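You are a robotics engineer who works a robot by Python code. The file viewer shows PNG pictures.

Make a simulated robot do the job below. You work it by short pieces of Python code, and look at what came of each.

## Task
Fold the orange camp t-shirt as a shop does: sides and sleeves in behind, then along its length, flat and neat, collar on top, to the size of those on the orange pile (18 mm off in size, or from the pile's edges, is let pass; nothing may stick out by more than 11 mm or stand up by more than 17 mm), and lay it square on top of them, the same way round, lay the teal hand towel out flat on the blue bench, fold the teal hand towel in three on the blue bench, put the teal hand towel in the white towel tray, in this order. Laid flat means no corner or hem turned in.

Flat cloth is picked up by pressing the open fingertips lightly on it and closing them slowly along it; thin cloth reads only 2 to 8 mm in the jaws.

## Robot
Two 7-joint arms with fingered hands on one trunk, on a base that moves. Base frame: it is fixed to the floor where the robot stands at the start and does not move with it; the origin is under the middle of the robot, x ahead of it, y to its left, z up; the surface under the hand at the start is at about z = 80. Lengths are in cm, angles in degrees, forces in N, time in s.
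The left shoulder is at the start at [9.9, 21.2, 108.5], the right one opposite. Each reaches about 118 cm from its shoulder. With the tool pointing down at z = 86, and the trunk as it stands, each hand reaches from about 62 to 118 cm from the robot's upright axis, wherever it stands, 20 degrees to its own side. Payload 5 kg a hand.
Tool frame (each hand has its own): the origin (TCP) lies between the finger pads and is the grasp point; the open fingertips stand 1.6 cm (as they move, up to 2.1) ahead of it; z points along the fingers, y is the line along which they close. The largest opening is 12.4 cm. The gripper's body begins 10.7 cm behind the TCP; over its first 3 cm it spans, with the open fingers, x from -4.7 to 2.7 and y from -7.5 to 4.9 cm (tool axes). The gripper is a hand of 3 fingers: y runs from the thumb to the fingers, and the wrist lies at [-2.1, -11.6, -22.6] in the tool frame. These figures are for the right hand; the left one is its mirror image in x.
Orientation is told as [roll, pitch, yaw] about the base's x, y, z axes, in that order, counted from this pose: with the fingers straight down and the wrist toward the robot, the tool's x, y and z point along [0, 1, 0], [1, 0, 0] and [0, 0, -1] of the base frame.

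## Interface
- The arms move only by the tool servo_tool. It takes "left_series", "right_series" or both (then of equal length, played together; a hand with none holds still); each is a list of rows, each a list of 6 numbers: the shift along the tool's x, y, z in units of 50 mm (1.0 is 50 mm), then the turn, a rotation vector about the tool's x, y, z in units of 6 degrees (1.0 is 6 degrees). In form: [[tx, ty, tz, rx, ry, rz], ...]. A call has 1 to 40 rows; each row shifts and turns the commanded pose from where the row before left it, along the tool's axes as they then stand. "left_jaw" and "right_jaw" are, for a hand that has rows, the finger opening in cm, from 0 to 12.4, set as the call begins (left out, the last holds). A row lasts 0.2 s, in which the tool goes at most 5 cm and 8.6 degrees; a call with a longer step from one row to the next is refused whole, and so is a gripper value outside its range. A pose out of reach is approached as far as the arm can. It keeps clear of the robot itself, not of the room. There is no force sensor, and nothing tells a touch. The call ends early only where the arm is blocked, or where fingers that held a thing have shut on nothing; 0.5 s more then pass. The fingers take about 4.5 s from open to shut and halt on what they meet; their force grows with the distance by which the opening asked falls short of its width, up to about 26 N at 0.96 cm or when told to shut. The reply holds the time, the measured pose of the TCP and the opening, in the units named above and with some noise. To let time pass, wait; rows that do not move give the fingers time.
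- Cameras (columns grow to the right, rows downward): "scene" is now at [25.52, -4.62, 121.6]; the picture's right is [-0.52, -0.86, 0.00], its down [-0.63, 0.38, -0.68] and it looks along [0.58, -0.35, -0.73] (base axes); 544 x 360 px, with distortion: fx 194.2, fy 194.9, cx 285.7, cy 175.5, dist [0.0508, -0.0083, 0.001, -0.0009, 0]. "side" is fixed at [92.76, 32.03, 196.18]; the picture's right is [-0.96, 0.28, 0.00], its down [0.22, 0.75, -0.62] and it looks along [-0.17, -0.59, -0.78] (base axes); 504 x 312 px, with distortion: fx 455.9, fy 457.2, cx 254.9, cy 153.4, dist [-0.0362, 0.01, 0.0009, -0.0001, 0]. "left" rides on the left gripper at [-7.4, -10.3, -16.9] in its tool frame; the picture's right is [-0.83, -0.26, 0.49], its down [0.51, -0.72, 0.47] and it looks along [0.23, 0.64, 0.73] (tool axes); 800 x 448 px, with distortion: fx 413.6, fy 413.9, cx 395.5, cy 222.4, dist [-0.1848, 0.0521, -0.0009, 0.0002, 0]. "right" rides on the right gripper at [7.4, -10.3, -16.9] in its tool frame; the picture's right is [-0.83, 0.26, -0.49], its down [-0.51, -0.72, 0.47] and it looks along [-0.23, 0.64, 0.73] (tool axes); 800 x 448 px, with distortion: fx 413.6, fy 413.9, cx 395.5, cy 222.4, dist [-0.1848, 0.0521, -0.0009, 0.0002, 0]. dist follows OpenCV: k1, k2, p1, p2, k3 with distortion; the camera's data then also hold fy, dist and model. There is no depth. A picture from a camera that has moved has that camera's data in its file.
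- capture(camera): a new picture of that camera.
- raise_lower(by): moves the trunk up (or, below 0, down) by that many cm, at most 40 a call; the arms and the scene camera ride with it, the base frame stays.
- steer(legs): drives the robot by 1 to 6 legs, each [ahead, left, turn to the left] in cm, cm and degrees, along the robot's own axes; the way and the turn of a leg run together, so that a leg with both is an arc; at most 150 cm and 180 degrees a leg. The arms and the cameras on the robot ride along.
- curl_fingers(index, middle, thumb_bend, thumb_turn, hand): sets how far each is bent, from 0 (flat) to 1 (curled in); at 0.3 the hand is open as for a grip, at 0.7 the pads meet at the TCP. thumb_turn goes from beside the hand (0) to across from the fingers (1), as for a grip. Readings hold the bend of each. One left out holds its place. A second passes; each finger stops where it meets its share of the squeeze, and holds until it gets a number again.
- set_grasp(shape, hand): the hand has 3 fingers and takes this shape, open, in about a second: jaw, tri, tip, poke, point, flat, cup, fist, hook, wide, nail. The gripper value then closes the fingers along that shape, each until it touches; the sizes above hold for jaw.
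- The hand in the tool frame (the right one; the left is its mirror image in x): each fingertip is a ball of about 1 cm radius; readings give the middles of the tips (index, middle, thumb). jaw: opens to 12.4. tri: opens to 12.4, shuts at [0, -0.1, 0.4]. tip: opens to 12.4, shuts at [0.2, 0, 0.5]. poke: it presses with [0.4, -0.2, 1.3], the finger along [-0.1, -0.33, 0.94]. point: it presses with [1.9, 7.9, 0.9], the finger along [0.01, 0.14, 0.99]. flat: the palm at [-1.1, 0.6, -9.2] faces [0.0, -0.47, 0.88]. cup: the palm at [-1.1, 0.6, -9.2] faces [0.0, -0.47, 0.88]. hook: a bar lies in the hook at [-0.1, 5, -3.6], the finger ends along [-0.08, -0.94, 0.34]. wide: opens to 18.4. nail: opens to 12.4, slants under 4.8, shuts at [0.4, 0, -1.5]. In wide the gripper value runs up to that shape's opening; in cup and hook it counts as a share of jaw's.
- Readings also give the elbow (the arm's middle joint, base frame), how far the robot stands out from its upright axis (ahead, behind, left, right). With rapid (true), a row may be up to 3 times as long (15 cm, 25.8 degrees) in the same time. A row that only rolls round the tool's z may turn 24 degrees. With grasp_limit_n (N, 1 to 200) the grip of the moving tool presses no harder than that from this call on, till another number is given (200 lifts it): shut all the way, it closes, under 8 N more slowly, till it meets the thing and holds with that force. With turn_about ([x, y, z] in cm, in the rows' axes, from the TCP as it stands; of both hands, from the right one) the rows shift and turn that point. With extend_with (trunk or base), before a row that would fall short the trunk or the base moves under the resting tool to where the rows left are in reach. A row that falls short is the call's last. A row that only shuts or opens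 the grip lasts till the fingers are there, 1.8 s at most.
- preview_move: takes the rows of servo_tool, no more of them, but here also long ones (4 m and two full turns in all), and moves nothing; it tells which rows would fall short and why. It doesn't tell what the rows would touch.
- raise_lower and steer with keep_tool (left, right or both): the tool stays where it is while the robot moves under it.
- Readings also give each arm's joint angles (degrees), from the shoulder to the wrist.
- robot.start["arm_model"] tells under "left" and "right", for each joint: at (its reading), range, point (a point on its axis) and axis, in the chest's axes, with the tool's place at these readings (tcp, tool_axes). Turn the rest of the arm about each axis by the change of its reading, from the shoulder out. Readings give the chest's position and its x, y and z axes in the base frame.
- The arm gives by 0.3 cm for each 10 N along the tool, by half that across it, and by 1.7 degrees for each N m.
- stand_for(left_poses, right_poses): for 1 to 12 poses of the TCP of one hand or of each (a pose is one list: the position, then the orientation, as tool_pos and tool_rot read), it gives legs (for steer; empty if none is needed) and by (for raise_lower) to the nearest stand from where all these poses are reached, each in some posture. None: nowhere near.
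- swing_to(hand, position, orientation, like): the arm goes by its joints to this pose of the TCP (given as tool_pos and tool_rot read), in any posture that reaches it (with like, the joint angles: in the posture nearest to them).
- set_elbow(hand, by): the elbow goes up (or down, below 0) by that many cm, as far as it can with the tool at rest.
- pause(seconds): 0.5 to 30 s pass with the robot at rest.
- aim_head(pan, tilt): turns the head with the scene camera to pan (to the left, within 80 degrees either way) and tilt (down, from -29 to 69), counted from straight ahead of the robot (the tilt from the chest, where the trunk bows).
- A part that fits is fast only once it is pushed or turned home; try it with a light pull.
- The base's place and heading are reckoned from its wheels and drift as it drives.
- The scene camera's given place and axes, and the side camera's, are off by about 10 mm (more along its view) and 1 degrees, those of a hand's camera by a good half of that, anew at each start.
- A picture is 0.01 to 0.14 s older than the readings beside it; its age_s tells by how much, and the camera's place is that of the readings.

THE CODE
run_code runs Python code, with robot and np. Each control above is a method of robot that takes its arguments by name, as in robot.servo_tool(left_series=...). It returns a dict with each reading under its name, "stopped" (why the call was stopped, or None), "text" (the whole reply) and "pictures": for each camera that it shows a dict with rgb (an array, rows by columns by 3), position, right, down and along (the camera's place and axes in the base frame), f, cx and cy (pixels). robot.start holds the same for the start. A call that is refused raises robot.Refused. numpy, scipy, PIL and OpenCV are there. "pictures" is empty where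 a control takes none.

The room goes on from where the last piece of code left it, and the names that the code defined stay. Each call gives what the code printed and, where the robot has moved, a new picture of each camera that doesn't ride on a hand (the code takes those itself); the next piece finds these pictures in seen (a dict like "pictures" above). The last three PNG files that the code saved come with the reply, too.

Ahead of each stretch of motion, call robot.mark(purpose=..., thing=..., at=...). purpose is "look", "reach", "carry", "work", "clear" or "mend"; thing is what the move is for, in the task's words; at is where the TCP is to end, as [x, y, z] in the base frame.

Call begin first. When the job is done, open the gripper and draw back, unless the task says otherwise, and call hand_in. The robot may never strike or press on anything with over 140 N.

Request:
begin()

```text
The code runs in /workdir/runs/start0.
t: 0.0
left_tool_pos: [66.05, -3.09, 108.09]
left_tool_rot: [-0.1, -0.2, -0.1]
left_grip_width: 12.39
left_shape: jaw
left_bend: [0.3, 0.3, 0.3, 0.97]
left_fingertips: [[-0.86, 6.97, 0.32], [1.57, 7.26, 0.47], [-0.04, -7.23, 0.2]]
left_joint angles: [143.0, 30.4, -79.3, 116.9, 74.3, -97.8, 83.8]
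left_elbow: [51.0, 42.31, 121.6]
right_tool_pos: [46.17, -62.19, 109.97]
right_tool_rot: [-0.1, -0.3, -0.1]
right_grip_width: 12.36
right_shape: jaw
right_bend: [0.3, 0.3, 0.3, 0.97]
right_fingertips: [[0.87, 7.1, 0.37], [-1.6, 7.21, 0.6], [0.04, -7.13, 0.25]]
right_joint angles: [-7.2, 73.8, 88.2, 115.8, 90.7, -97.6, 9.7]
right_elbow: [3.2, -68.1, 101.3]
trunk travel left (down, up): [-27.4, 29.0]
robot x, y, heading: [0.04, -0.31, -0.0]
stands out: [76.0, 30.0, 50.0, 76.0]
chest position: [8.33, -0.01, 109.69]
chest axes: [[0.8068, 0.0001, -0.5908], [-0.0001, 1.0, 0.0], [0.5908, 0.0001, 0.8068]]
head pan, tilt: [-31.0, 47.2]
at 0 s; pictures: scene, side
```

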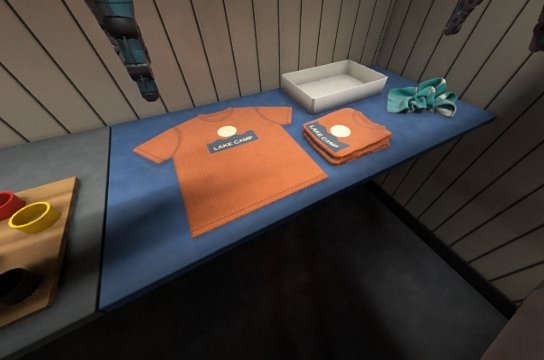

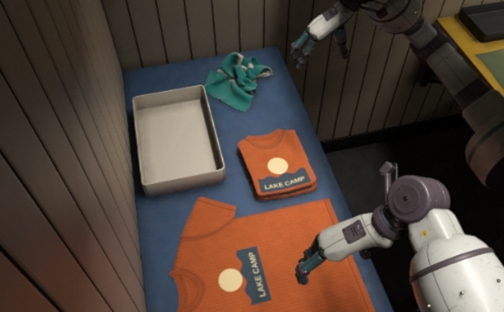

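```python
import numpy as np, cv2, json
from PIL import Image
print(robot.start.keys())
for k,v in robot.start.items():
    if k not in('pictures','text'): print(k, v)
for c,p in robot.start['pictures'].items():
    print(c,{k:(v if k!='rgb' else v.shape) for k,v in p.items()})
def save(p,name,s=2):
    im=Image.fromarray(p['rgb']); im=im.resize((int(im.width*s),int(im.height*s)),Image.BICUBIC); im.save(name)
L=robot.capture(camera='left'); R=robot.capture(camera='right')
print(L.keys()); print(L['pictures'].keys())
save(L['pictures']['left'],'l.png',1.5); save(R['pictures']['right'],'r.png',1.5)
save(robot.start['pictures']['scene'],'s.png',3)
```

```text
dict_keys(['stopped', 'text', 't', 'left_tool_pos', 'left_tool_rot', 'left_grip_width', 'left_shape', 'left_bend', 'left_fingertips', 'left_joint angles', 'left_elbow', 'right_tool_pos', 'right_tool_rot', 'right_grip_width', 'right_shape', 'right_bend', 'right_fingertips', 'right_joint angles', 'right_elbow', 'trunk travel left (down, up)', 'robot x, y, heading', 'stands out', 'chest position', 'chest axes', 'head pan, tilt', 'pictures', 'arm_model'])
stopped None
t 0.0
left_tool_pos [66.05, -3.09, 108.09]
left_tool_rot [-0.1, -0.2, -0.1]
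left_grip_width 12.39
left_shape jaw
left_bend [0.3, 0.3, 0.3, 0.97]
left_fingertips [[-0.86, 6.97, 0.32], [1.57, 7.26, 0.47], [-0.04, -7.23, 0.2]]
left_joint angles [143.0, 30.4, -79.3, 116.9, 74.3, -97.8, 83.8]
left_elbow [51.0, 42.31, 121.6]
right_tool_pos [46.17, -62.19, 109.97]
right_tool_rot [-0.1, -0.3, -0.1]
right_grip_width 12.36
right_shape jaw
right_bend [0.3, 0.3, 0.3, 0.97]
right_fingertips [[0.87, 7.1, 0.37], [-1.6, 7.21, 0.6], [0.04, -7.13, 0.25]]
right_joint angles [-7.2, 73.8, 88.2, 115.8, 90.7, -97.6, 9.7]
right_elbow [3.2, -68.1, 101.3]
trunk travel left (down, up) [-27.4, 29.0]
robot x, y, heading [0.04, -0.31, -0.0]
stands out [76.0, 30.0, 50.0, 76.0]
chest position [8.33, -0.01, 109.69]
chest axes [[0.8068, 0.0001, -0.5908], [-0.0001, 1.0, 0.0], [0.5908, 0.0001, 0.8068]]
head pan, tilt [-31.0, 47.2]
arm_model {'left': {'at': [142.97, 30.37, -79.25, 116.92, 74.31, -97.77, 83.81], 'range': [[-66.0, 170.0], [-23.0, 147.0], [-147.0, 147.0], [2.0, 144.0], [-164.0, 164.0], [-115.0, 115.0], [-172.0, 172.0]], 'point': [[2.0, 12.79, 0.0], [2.0, 21.17, 0.0], [9.46, 28.43, 9.89], [27.39, 42.32, 34.78], [27.87, 28.64, 39.82], [24.83, -0.93, 44.08], [30.1, -0.94, 42.51]], 'axis': [[0.0, -1.0, 0.0], [-0.7984, 0.0, 0.6022], [-0.5195, -0.5056, -0.6888], [0.8411, -0.1609, -0.5163], [0.1012, 0.9847, -0.1419], [-0.2839, -0.1081, -0.9527], [-0.9584, 0.0023, 0.2854]], 'slides': [False, False, False, False, False, False, False], 'tcp': [47.53, -3.12, 32.81], 'tool_axes': [[0.0021, 1.0, -0.0009], [0.8047, -0.0012, 0.5937], [0.5937, -0.002, -0.8047]]}, 'right': {'at': [-7.19, 73.83, 88.24, 115.79, 90.68, -97.64, 9.69], 'range': [[-66.0, 170.0], [-23.0, 147.0], [-147.0, 147.0], [2.0, 144.0], [-164.0, 164.0], [-115.0, 115.0], [-172.0, 172.0]], 'point': [[2.0, -12.8, 0.0], [2.0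, -21.17, 0.0], [1.5, -34.96, -3.97], [0.87, -68.12, -9.82], [3.12, -69.3, 4.54], [7.65, -64.28, 33.8], [12.92, -64.29, 32.24]], 'axis': [[0.0, -1.0, 0.0], [-0.9921, 0.0, 0.1251], [-0.0348, -0.9604, -0.2764], [-0.988, -0.0085, 0.1542], [0.1507, 0.1671, 0.9744], [0.0458, -0.9857, 0.162], [0.9587, -0.0022, -0.2843]], 'slides': [False, False, False, False, False, False, False], 'tcp': [30.37, -62.2, 22.55], 'tool_axes': [[0.0021, 1.0, -0.0007], [0.804, -0.0013, 0.5946], [0.5946, -0.0018, -0.804]]}}
scene {'position': array([ 25.52,  -4.62, 121.6 ]), 'right': array([-0.5156, -0.8568,  0.    ]), 'down': array([-0.6287,  0.3783, -0.6795]), 'along': array([ 0.5822, -0.3504, -0.7337]), 'f': 194.2, 'cx': 285.7, 'cy': 175.5, 'fy': 194.9, 'dist': array([ 0.0508, -0.0083,  0.001 , -0.0009,  0.    ]), 'model': 'radial', 'age_s': 0.029, 'rgb': (360, 544, 3)}
right {'position': array([ 35.82, -54.68, 126.7 ]), 'right': array([ 0.2571, -0.8302,  0.4947]), 'down': array([-0.7208, -0.5057, -0.4741]), 'along': array([ 0.6438, -0.2347, -0.7283]), 'f': 413.6, 'cx': 395.5, 'cy': 222.4, 'fy': 413.9, 'dist': array([-0.1848,  0.0521, -0.0009,  0.0002,  0.    ]), 'model': 'radial', 'age_s': 0.051, 'rgb': (448, 800, 3)}
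left {'position': array([ 55.63, -10.4 , 124.98]), 'right': array([-0.2623, -0.8302, -0.4919]), 'down': array([-0.7183,  0.5085, -0.475 ]), 'along': array([ 0.6444,  0.2288, -0.7297]), 'f': 413.6, 'cx': 395.5, 'cy': 222.4, 'fy': 413.9, 'dist': array([-0.1848,  0.0521, -0.0009,  0.0002,  0.    ]), 'model': 'radial', 'age_s': 0.034, 'rgb': (448, 800, 3)}
side {'position': array([ 92.76,  32.03, 196.18]), 'right': array([-0.9598,  0.2808,  0.    ]), 'down': array([ 0.2204,  0.7533, -0.6197]), 'along': array([-0.174 , -0.5948, -0.7849]), 'f': 455.9, 'cx': 254.9, 'cy': 153.4, 'fy': 457.2, 'dist': array([-0.0362,  0.01  ,  0.0009, -0.0001,  0.    ]), 'model': 'radial', 'age_s': 0.036, 'rgb': (312, 504, 3)}
dict_keys(['stopped', 'text', 'taken', 'pictures'])
dict_keys(['left'])
at 0 s; pictures: l.png, r.png, s.png
```

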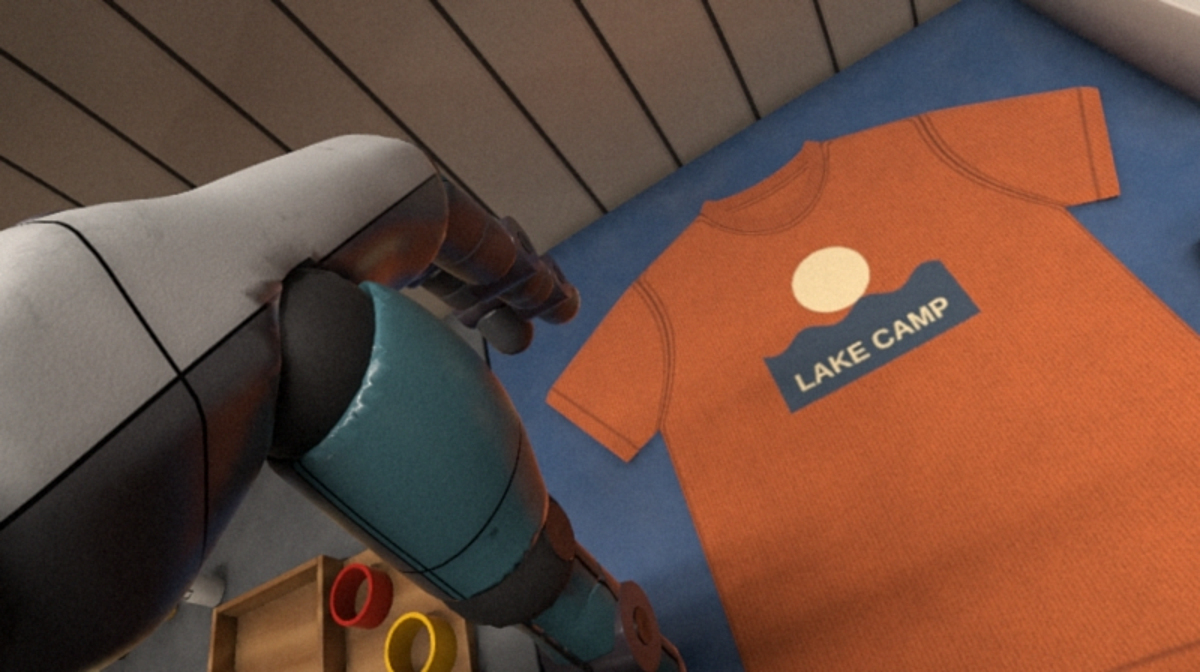

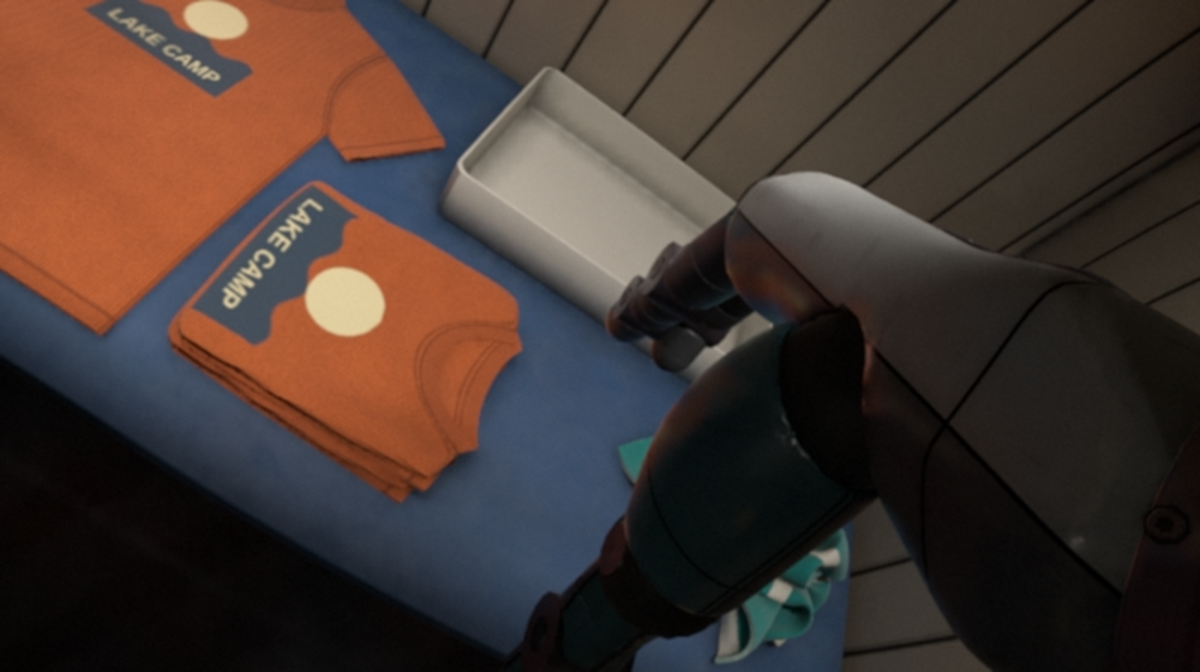

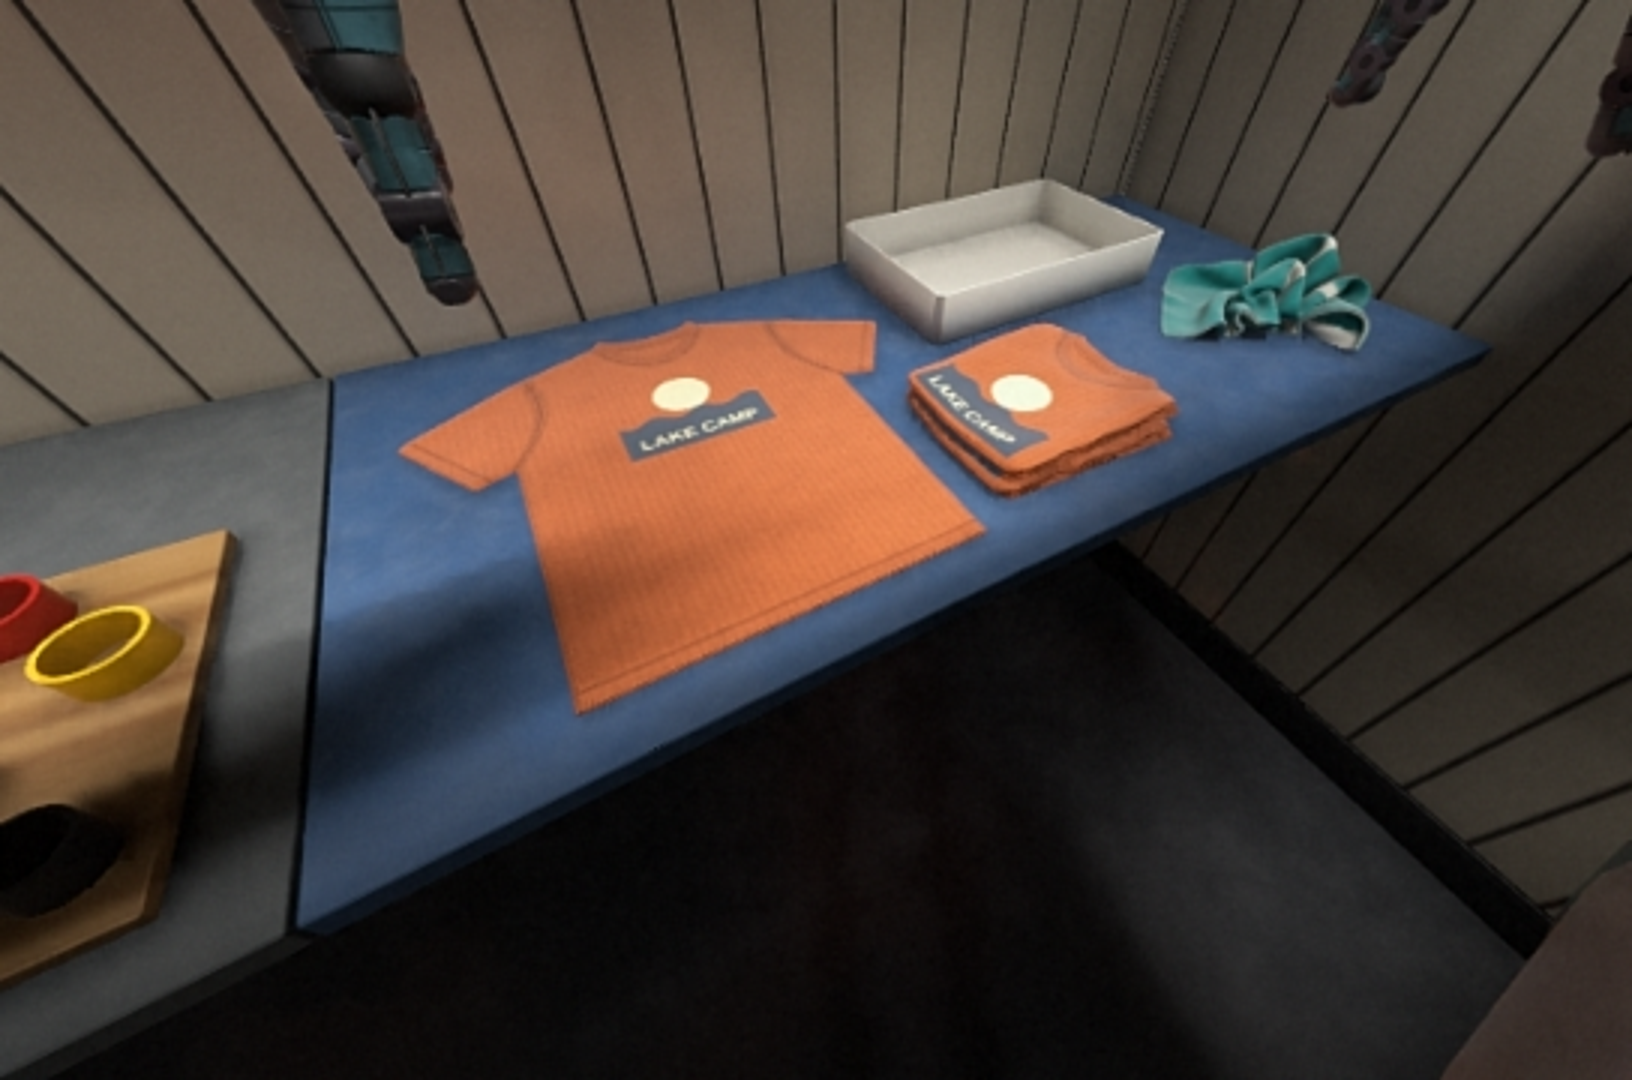

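```python
from PIL import ImageDraw
def proj(p,P):
    P=np.asarray(P,float); d=P-p['position']
    z=d@p['along']; x=(d@p['right'])/z; y=(d@p['down'])/z
    k1,k2,p1,p2,k3=p['dist']; r2=x*x+y*y
    f=1+k1*r2+k2*r2**2+k3*r2**3
    xd=x*f+2*p1*x*y+p2*(r2+2*x*x); yd=y*f+p1*(r2+2*y*y)+2*p2*x*y
    u=p['f']*xd+p['cx']; v=p['fy']*yd+p['cy']
    bad=(z<=0)|(r2>3.5)
    return np.stack([np.where(bad,-1e4,u),np.where(bad,-1e4,v)],-1)
def ray(p,uv):
    K=np.array([[p['f'],0,p['cx']],[0,p['fy'],p['cy']],[0,0,1]])
    n=cv2.undistortPointsIter(np.array(uv,float).reshape(-1,1,2),K,np.array(p['dist']),None,None,(3,100,1e-9)).reshape(-1,2)
    d=n[:,:1]*p['right']+n[:,1:]*p['down']+p['along']
    return d/np.linalg.norm(d,axis=1,keepdims=True)
def bp(p,uv,z=80):
    d=ray(p,uv); t=(z-p['position'][2])/d[:,2]
    return p['position']+d*t[:,None]
def tri(obs):
    A=np.zeros((3,3));b=np.zeros(3)
    for p,uv in obs:
        d=ray(p,uv)[0]; M=np.eye(3)-np.outer(d,d); A+=M; b+=M@p['position']
    X=np.linalg.solve(A,b)
    return X,[round(float(np.linalg.norm(np.cross(X-p['position'],ray(p,uv)[0]))),2) for p,uv in obs]
def top(p,xr,yr,z=80,s=10,grid=5,name=None,gain=1.0):
    # up = +x, left = +y
    xs=np.arange(xr[1],xr[0],-1/s); ys=np.arange(yr[1],yr[0],-1/s)
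    Y,X=np.meshgrid(ys,xs); P=np.stack([X,Y,np.full_like(X,z)],-1)
    uv=proj(p,P).astype(np.float32)
    im=cv2.remap(p['rgb'],uv[...,0],uv[...,1],cv2.INTER_CUBIC)
    im=np.clip(im.astype(float)*gain,0,255).astype(np.uint8)
    I=Image.fromarray(im)
    if grid:
        D=ImageDraw.Draw(I,'RGBA')
        for x in range(int(np.ceil(xr[0]/grid)*grid),int(xr[1])+1,grid):
            r=(xr[1]-x)*s; D.line([(0,r),(I.width,r)],fill=(255,255,255,60)); D.text((2,r),str(x),fill=(255,255,0,255))
        for y in range(int(np.ceil(yr[0]/grid)*grid),int(yr[1])+1,grid):
            c=(yr[1]-y)*s; D.line([(c,0),(c,I.height)],fill=(255,255,255,60)); D.text((c+1,2),str(y),fill=(255,255,0,255))
    if name: I.save(name)
    return I
S0=robot.start['pictures']
def stack(ims,name,vert=True):
    if vert:
        W=max(i.width for i in ims);H=sum(i.height for i in ims);O=Image.new('RGB',(W,H));o=0
        for i in ims: O.paste(i,(0,o));o+=i.height
    else:
        W=sum(i.width for i in ims);H=max(i.height for i in ims);O=Image.new('RGB',(W,H));o=0
        for i in ims: O.paste(i,(o,0));o+=i.width
    O.save(name)
stack([top(S0[c],(35,115),(-115,35),s=9) for c in('scene','side')],'a.png')
stack([top(S0[c],(35,115),(-115,35),s=9) for c in('left','right')],'b.png')
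save(S0['side'],'c.png',3)
```

```text
at 0 s; pictures: a.png, b.png, c.png
```

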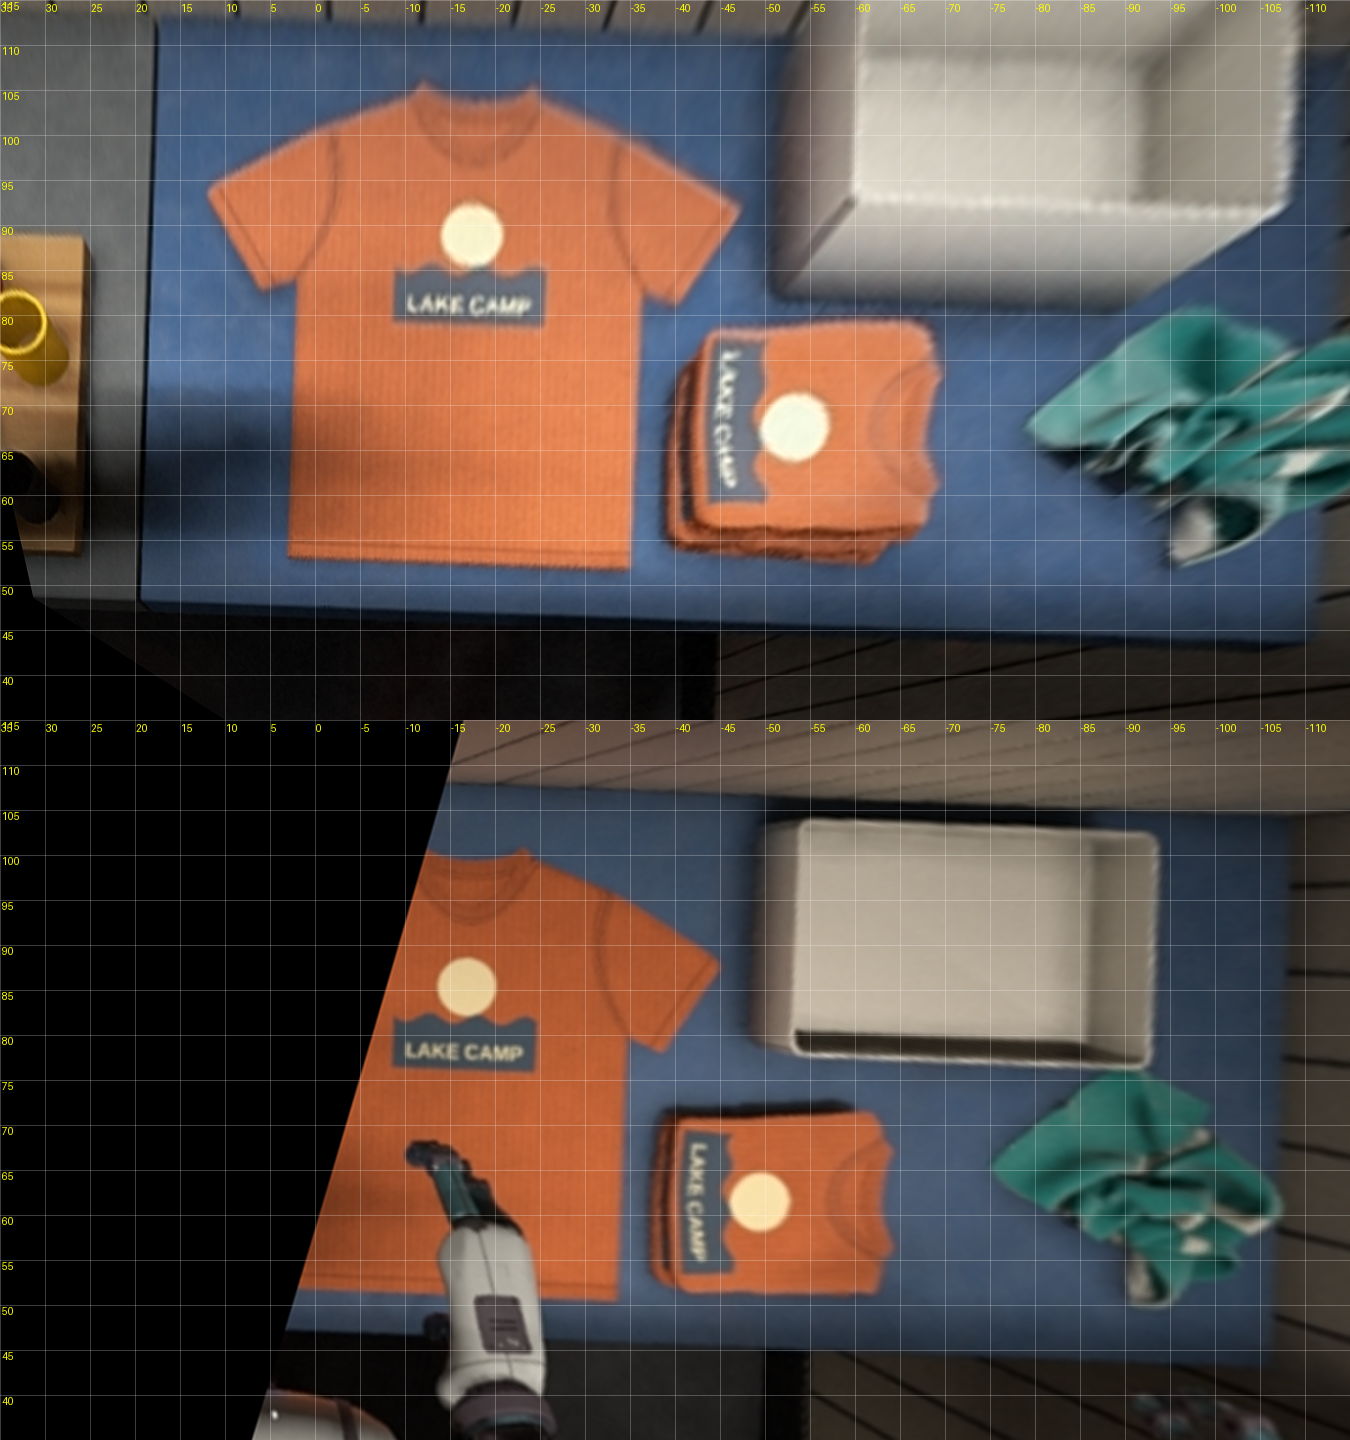

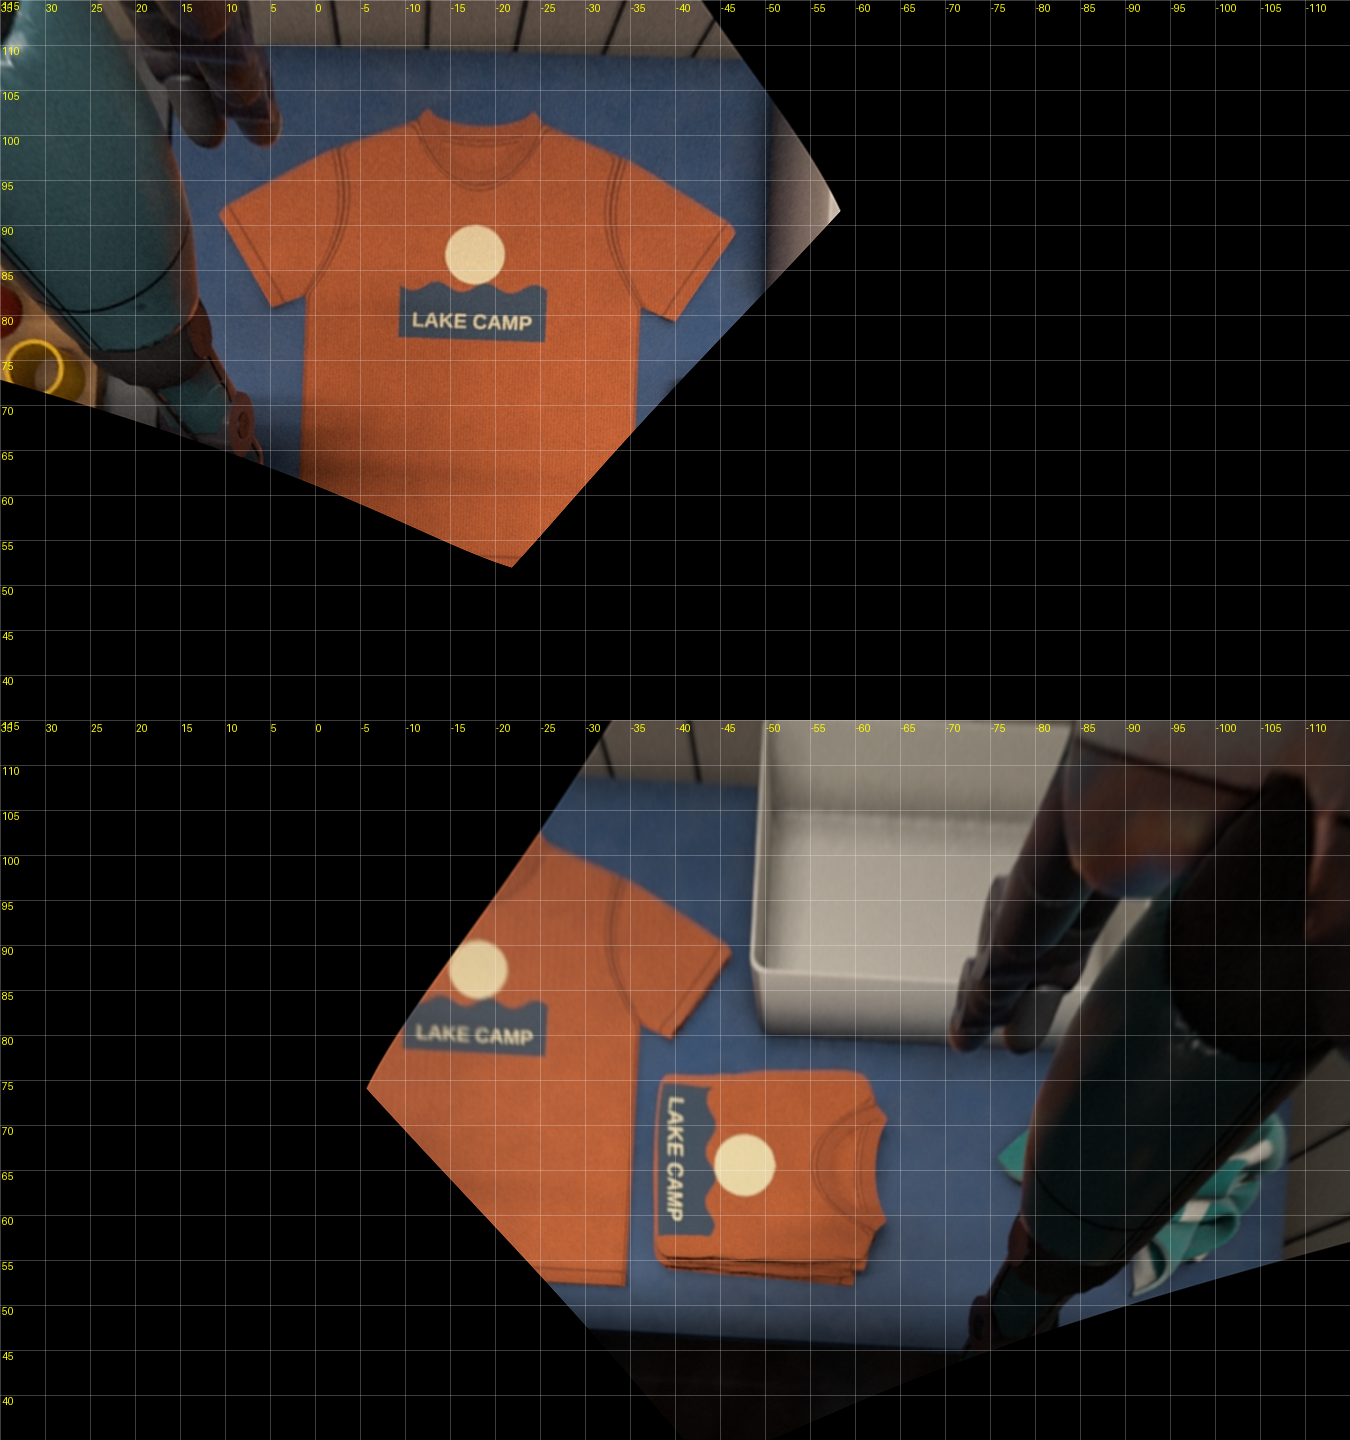

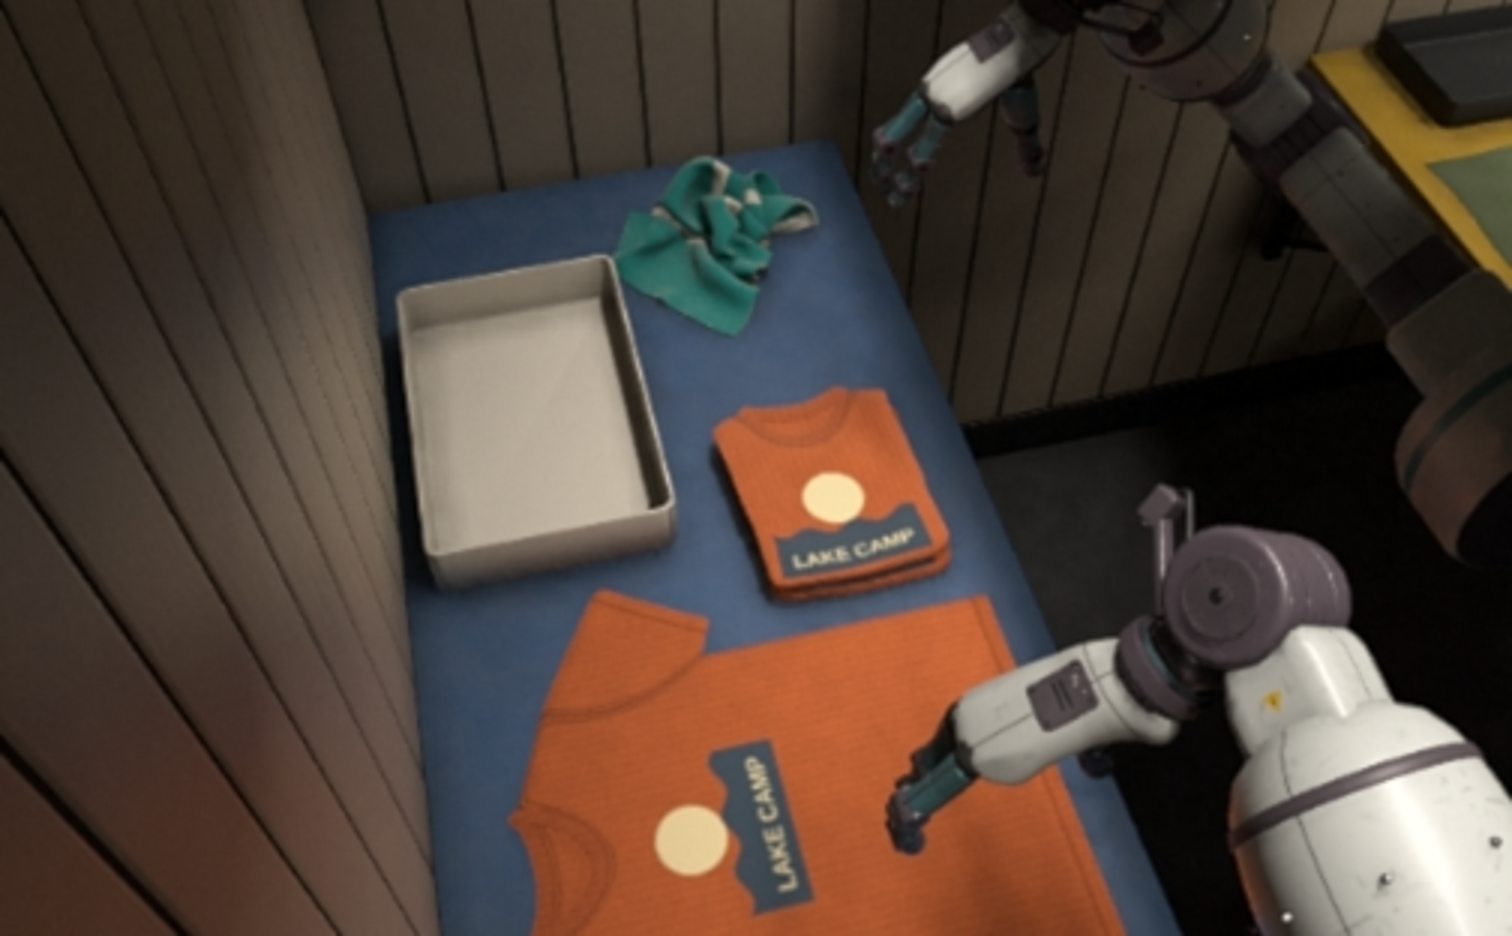

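```python
def cap(c,n=1):
    ps=[robot.capture(camera=c)['pictures'][c] for _ in range(n)]
    p=dict(ps[-1])
    if n>1:
        p['rgb']=np.clip(np.mean([q['rgb'].astype(float) for q in ps],0)+.5,0,255).astype(np.uint8)
        for k in('position','right','down','along'): p[k]=np.mean([q[k] for q in ps],0)
    return p
A0={c:cap(c,4) for c in('scene','side','left','right')}
def crop(p,box,s=4,name=None,gain=1.0,ticks=20):
    x0,y0,x1,y1=box
    M=np.array([[s,0,-x0*s],[0,s,-y0*s]],float)
    im=cv2.warpAffine(p['rgb'],M,(int((x1-x0)*s),int((y1-y0)*s)),flags=cv2.INTER_CUBIC)
    im=np.clip(255*(im/255.)**(1/gain),0,255).astype(np.uint8)
    I=Image.fromarray(im);D=ImageDraw.Draw(I,'RGBA')
    if ticks:
        for x in range(int(np.ceil(x0/ticks)*ticks),x1,ticks): D.line([((x-x0)*s,0),((x-x0)*s,8)],fill='yellow');D.text(((x-x0)*s+2,8),str(x),fill='yellow')
        for y in range(int(np.ceil(y0/ticks)*ticks),y1,ticks): D.line([(0,(y-y0)*s),(8,(y-y0)*s)],fill='yellow');D.text((10,(y-y0)*s),str(y),fill='yellow')
    if name:I.save(name)
    return I
crop(A0['right'],(40,80,400,360),4,'a.png',1.2)
crop(A0['side'],(180,40,340,220),7,'b.png',1.2)
crop(A0['scene'],(280,60,480,190),7,'c.png',1.2)
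def circ(p,seed,r=40):
    im=p['rgb'].astype(float); b=im[...,1]
    x,y=seed; v=b[y,x]
    m=(b>0.75*v).astype(np.uint8); n,l=cv2.connectedComponents(m); mm=l==l[y,x]
    ys,xs=np.nonzero(mm); return np.array([xs.mean(),ys.mean()]),mm.sum()
cs={'scene':[(227,131),(340,131)],'side':[(230,280),(278,166)],'left':[(554,186)],'right':[(143,13),(230,201)]}
cc={c:[circ(A0[c],s) for s in v] for c,v in cs.items()}
print(cc)
print('flat',tri([(A0[c],cc[c][0][0]) for c in('left','right')]),tri([(A0[c],cc[c][0][0]) for c in cs]))
print('pile',tri([(A0[c],cc[c][1][0]) for c in('scene','side','right')]))
print(robot.capture(camera='scene')['text'])
```

```text
{'scene': [(array([226.49056604, 130.96855346]), np.int64(159)), (array([340.04591837, 130.58673469]), np.int64(196))], 'side': [(array([230.01184834, 279.56872038]), np.int64(422)), (array([277.44106464, 165.46768061]), np.int64(263))], 'left': [(array([553.50403226, 185.96313364]), np.int64(1736))], 'right': [(array([143.24672229,  12.64481526]), np.int64(839)), (array([229.51156536, 200.74825175]), np.int64(1859))]}
flat (array([ 87.12458061, -17.90135695,  79.72922128]), [0.28, 0.28]) (array([ 86.27369675, -17.39565525,  80.71161072]), [0.91, 1.18, 0.27, 1.16])
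pile (array([ 62.75586676, -47.70635321,  84.01658077]), [0.59, 1.04, 0.59])
taken
at 0 s; pictures: a.png, b.png, c.png
```

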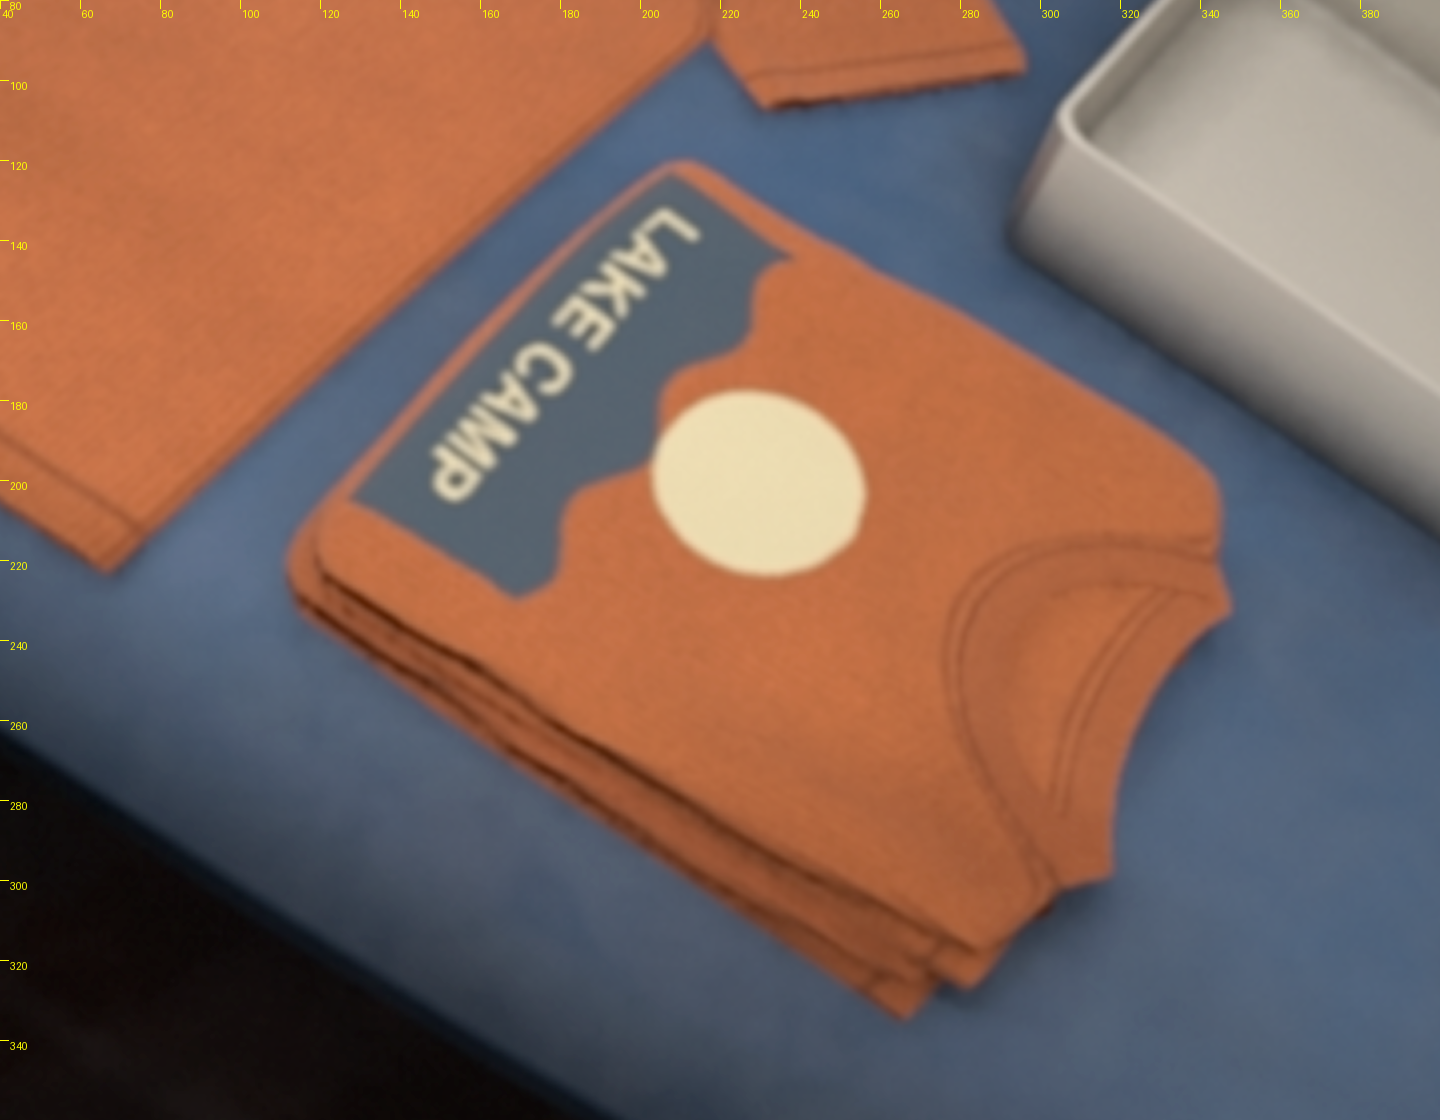

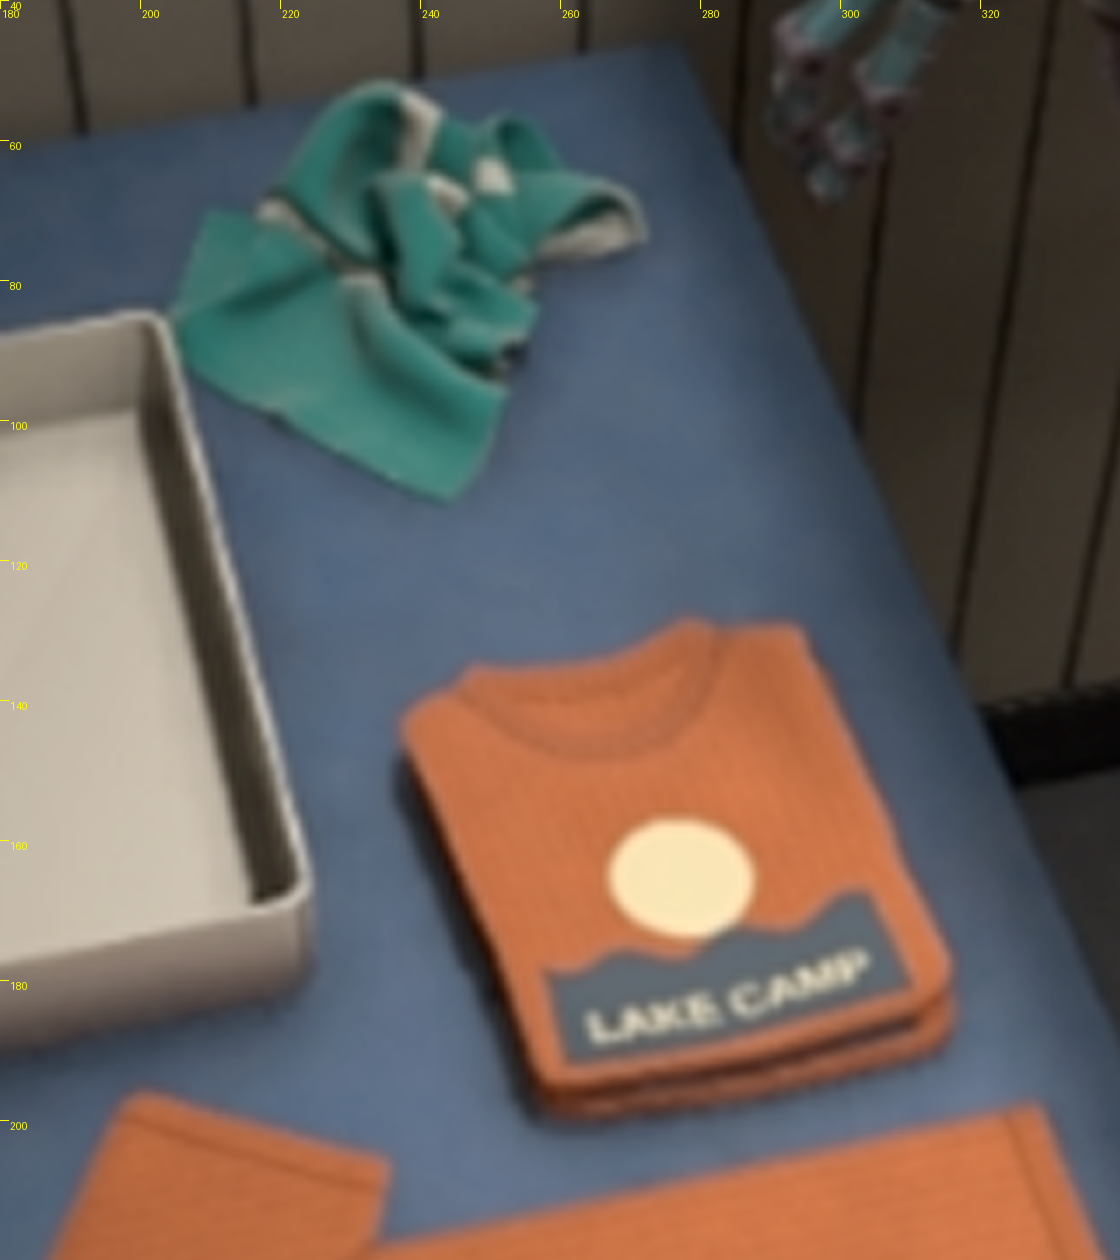

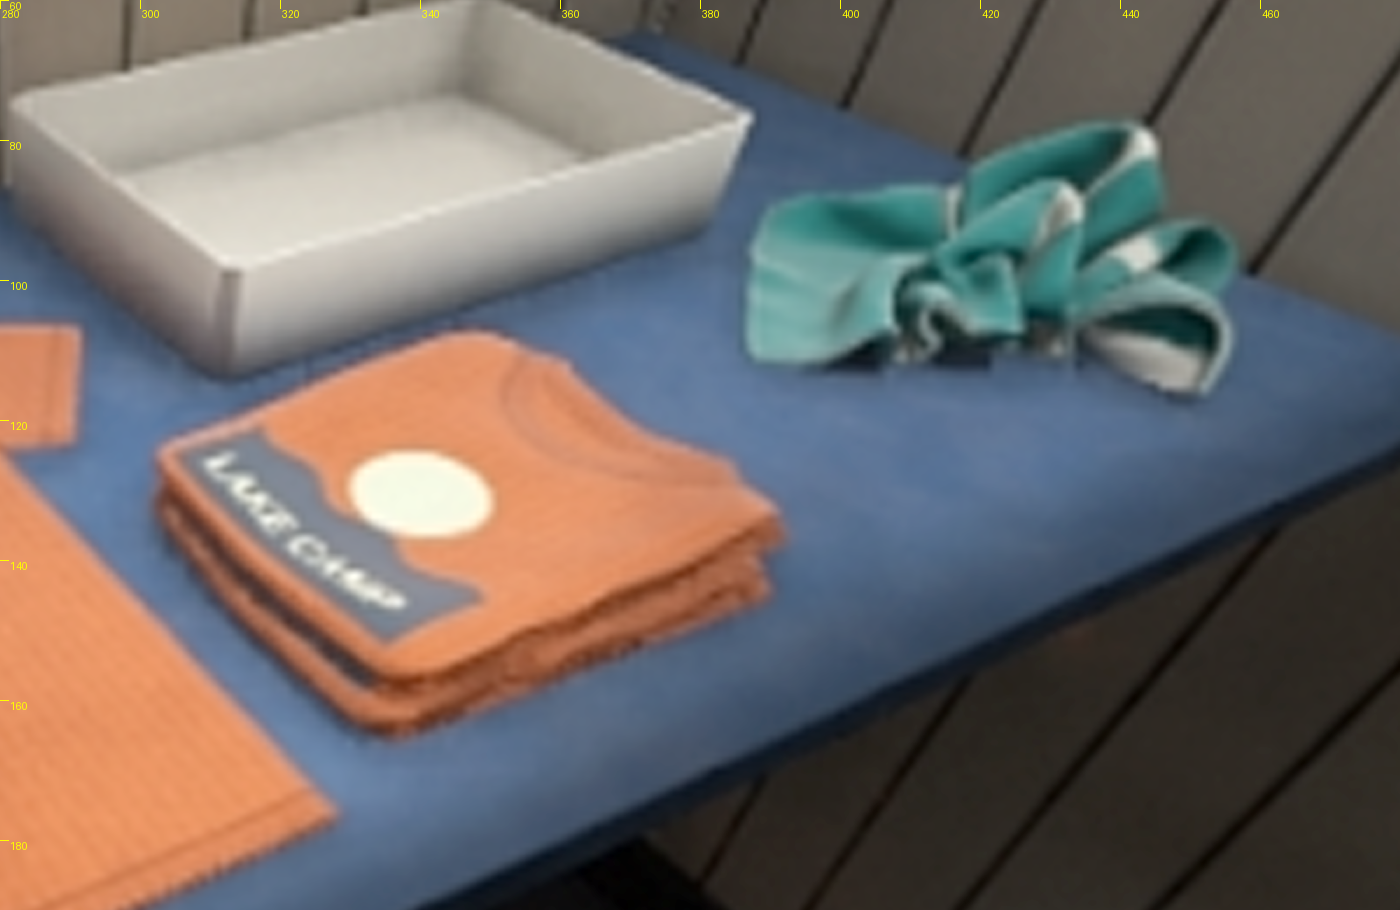

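```python
from scipy.optimize import least_squares
from scipy.spatial.transform import Rotation as Rot
def patch(p,c,z,h,s=10):
    xs=np.arange(c[0]+h,c[0]-h-1e-6,-1/s); ys=np.arange(c[1]+h,c[1]-h-1e-6,-1/s)
    Y,X=np.meshgrid(ys,xs); uv=proj(p,np.stack([X,Y,np.full_like(X,z)],-1)).astype(np.float32)
    im=cv2.remap(p['rgb'],uv[...,0],uv[...,1],cv2.INTER_CUBIC).astype(np.float32)+1
    return cv2.GaussianBlur((im[...,0]-im[...,2])/(im.sum(-1)),(0,0),2.5)
def match(pr,c,pt,z=80,h=2.5,sr=4.5,s=10):
    T=patch(pr,c,z,h); I=patch(pt,c,z,h+sr)
    r=cv2.matchTemplate(I,T,cv2.TM_CCOEFF_NORMED); _,mx,_,(j,i)=cv2.minMaxLoc(r)
    q=np.array([c[0]+sr-i/s,c[1]+sr-j/s,z]); return proj(pt,q),mx,q
F={'pBL':('left',(77.6,-9.3),80,['scene','side']),'pBR':('left',(77,-25.5),80,['scene','side','right']),
'pTR':('left',(83,-25.7),80,['scene','side','right']),'slRo':('left',(89.3,-46.5),80,['scene','side','right']),
'slRi':('right',(79.6,-39.5),80,['scene','side','left']),'slLo':('left',(91.3,10.6),80,['scene']),'slLi':('left',(81,4.8),80,['scene']),
'colR':('left',(102.3,-24.2),80,['scene','side']),'colL':('left',(102.6,-12.4),80,['scene']),'hemR':('right',(52.2,-34.4),80,['scene','side'])}
OBS={}
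for k,(rc,c,z,others) in F.items():
    OBS[k]={rc:proj(A0[rc],[c[0],c[1],z])}
    for o in others:
        uv,mx,q=match(A0[rc],c,A0[o],z,h=2.0); print(k,o,round(mx,2),q.round(1)); 
        if mx>0.85: OBS[k][o]=uv
OBS['circ']={c:cc[c][0][0] for c in cc}
flatk=list(OBS)
OBS['pcirc']={c:cc[c][1][0] for c in('scene','side','right')}
OBS['ppBR']={'right':(127.5,204.5),'side':(310.5,181.3),'scene':(335.5,151.8)}
OBS['ppTL']={'right':(238.5,144.5),'side':(257.5,178.3),'scene':(317.3,121.3)}
OBS['ppTR']={'right':(169.5,229.7),'side':(303.5,167),'scene':(349.3,145.3)}
OBS['trayc']={'right':(306.5,109),'side':(223.5,167.5),'scene':(313,98.5)}
cams=['scene','side','left','right']
def adj(p,v):
    Rm=np.array([p['right'],p['down'],p['along']]).T
    R2=Rm@Rot.from_rotvec(np.radians(v[3:])).as_matrix(); q=dict(p)
    q['position']=p['position']+Rm@v[:3]; q['right'],q['down'],q['along']=R2.T
    return q
keys=list(OBS)
X0=np.array([tri([(A0[c],uv) for c,uv in OBS[k].items()])[0] for k in keys])
sig={'scene':[.7,.7,1.2,.7,.7,.7],'side':[.7,.7,1.5,.7,.7,.7],'left':[.4,.4,.6,.4,.4,.4],'right':[.4,.4,.6,.4,.4,.4]}
def res(v):
    r=[];C={c:adj(A0[c],v[6*i:6*i+6]) for i,c in enumerate(cams)};zt=v[24];X=v[25:].reshape(-1,3)
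    for i,c in enumerate(cams): r+=list(v[6*i:6*i+6]/sig[c])
    r.append((zt-80.2)/0.6)
    for k,x in zip(keys,X):
        if k in flatk: r.append((x[2]-zt)/0.05)
        for c,uv in OBS[k].items(): r+=list((proj(C[c],x)-uv)/(0.5 if k in flatk or k=='pcirc' else 1))
    return np.array(r)
sol=least_squares(res,np.r_[np.zeros(24),80,X0.ravel()],loss='soft_l1')
v=sol.x; CAL={c:v[6*i:6*i+6] for i,c in enumerate(cams)}
print({c:x.round(2) for c,x in CAL.items()},v[24],sol.cost)
for k,x in zip(keys,v[25:].reshape(-1,3)): print(k,x.round(2))
B0={c:adj(A0[c],CAL[c]) for c in cams}
stack([top(B0[c],(45,110),(-70,20),z=v[24],s=8) for c in('scene','left')],'a.png',False)
stack([top(B0[c],(48,78),(-67,-33),z=83.8,s=20,grid=2) for c in('right','side')],'b.png',False)
```

```text
pBL scene 0.98 [79.4 -8.7 80. ]
pBL side 0.99 [76.5 -8.6 80. ]
pBR scene 0.98 [ 78.7 -25.4  80. ]
pBR side 0.99 [ 75.9 -24.4  80. ]
pBR right 1.0 [ 77.6 -25.6  80. ]
pTR scene 0.98 [ 84.9 -25.6  80. ]
pTR side 0.99 [ 81.6 -24.6  80. ]
pTR right 1.0 [ 83.5 -25.8  80. ]
slRo scene 0.97 [ 91.8 -47.3  80. ]
slRo side 0.99 [ 87.8 -44.9  80. ]
slRo right 1.0 [ 89.2 -46.1  80. ]
slRi scene 0.98 [ 81. -40.  80.]
slRi side 0.99 [ 78.2 -38.4  80. ]
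slRi left 1.0 [ 79.3 -39.7  80. ]
slLo scene 0.99 [93.7 12.1 80. ]
slLi scene 0.99 [82.7  6.1 80. ]
colR scene 0.98 [105.5 -24.2  80. ]
colR side 1.0 [100.7 -23.1  80. ]
colL scene 0.98 [105.8 -12.   80. ]
hemR scene 0.99 [ 51.7 -34.8  80. ]
hemR side 0.99 [ 50.5 -33.5  80. ]
{'scene': array([-0.04, -0.04,  1.88, -0.54,  0.18,  0.03]), 'side': array([-0.34, -0.11, -0.21,  0.16, -0.16,  0.27]), 'left': array([ 0.09,  0.13,  0.33, -0.12, -0.11,  0.32]), 'right': array([ 0.  , -0.01, -1.06,  0.05, -0.27, -0.59])} 80.3400412544475 9.341431336208487
pBL [77.25 -9.06 80.35]
pBR [ 76.59 -24.95  80.34]
pTR [ 82.45 -25.15  80.35]
slRo [ 88.49 -45.46  80.35]
slRi [ 78.79 -38.87  80.33]
slLo [90.84 10.54 80.34]
slLi [80.66  4.85 80.34]
colR [101.41 -23.72  80.34]
colL [101.78 -12.16  80.34]
hemR [ 51.23 -33.99  80.33]
circ [ 86.09 -17.36  80.33]
pcirc [ 62.83 -47.69  83.37]
ppBR [ 55.27 -39.    83.91]
ppTL [ 70.43 -44.32  84.03]
ppTR [ 55.3  -44.35  83.96]
trayc [ 79.76 -48.98  87.15]
at 0 s; pictures: a.png, b.png
```

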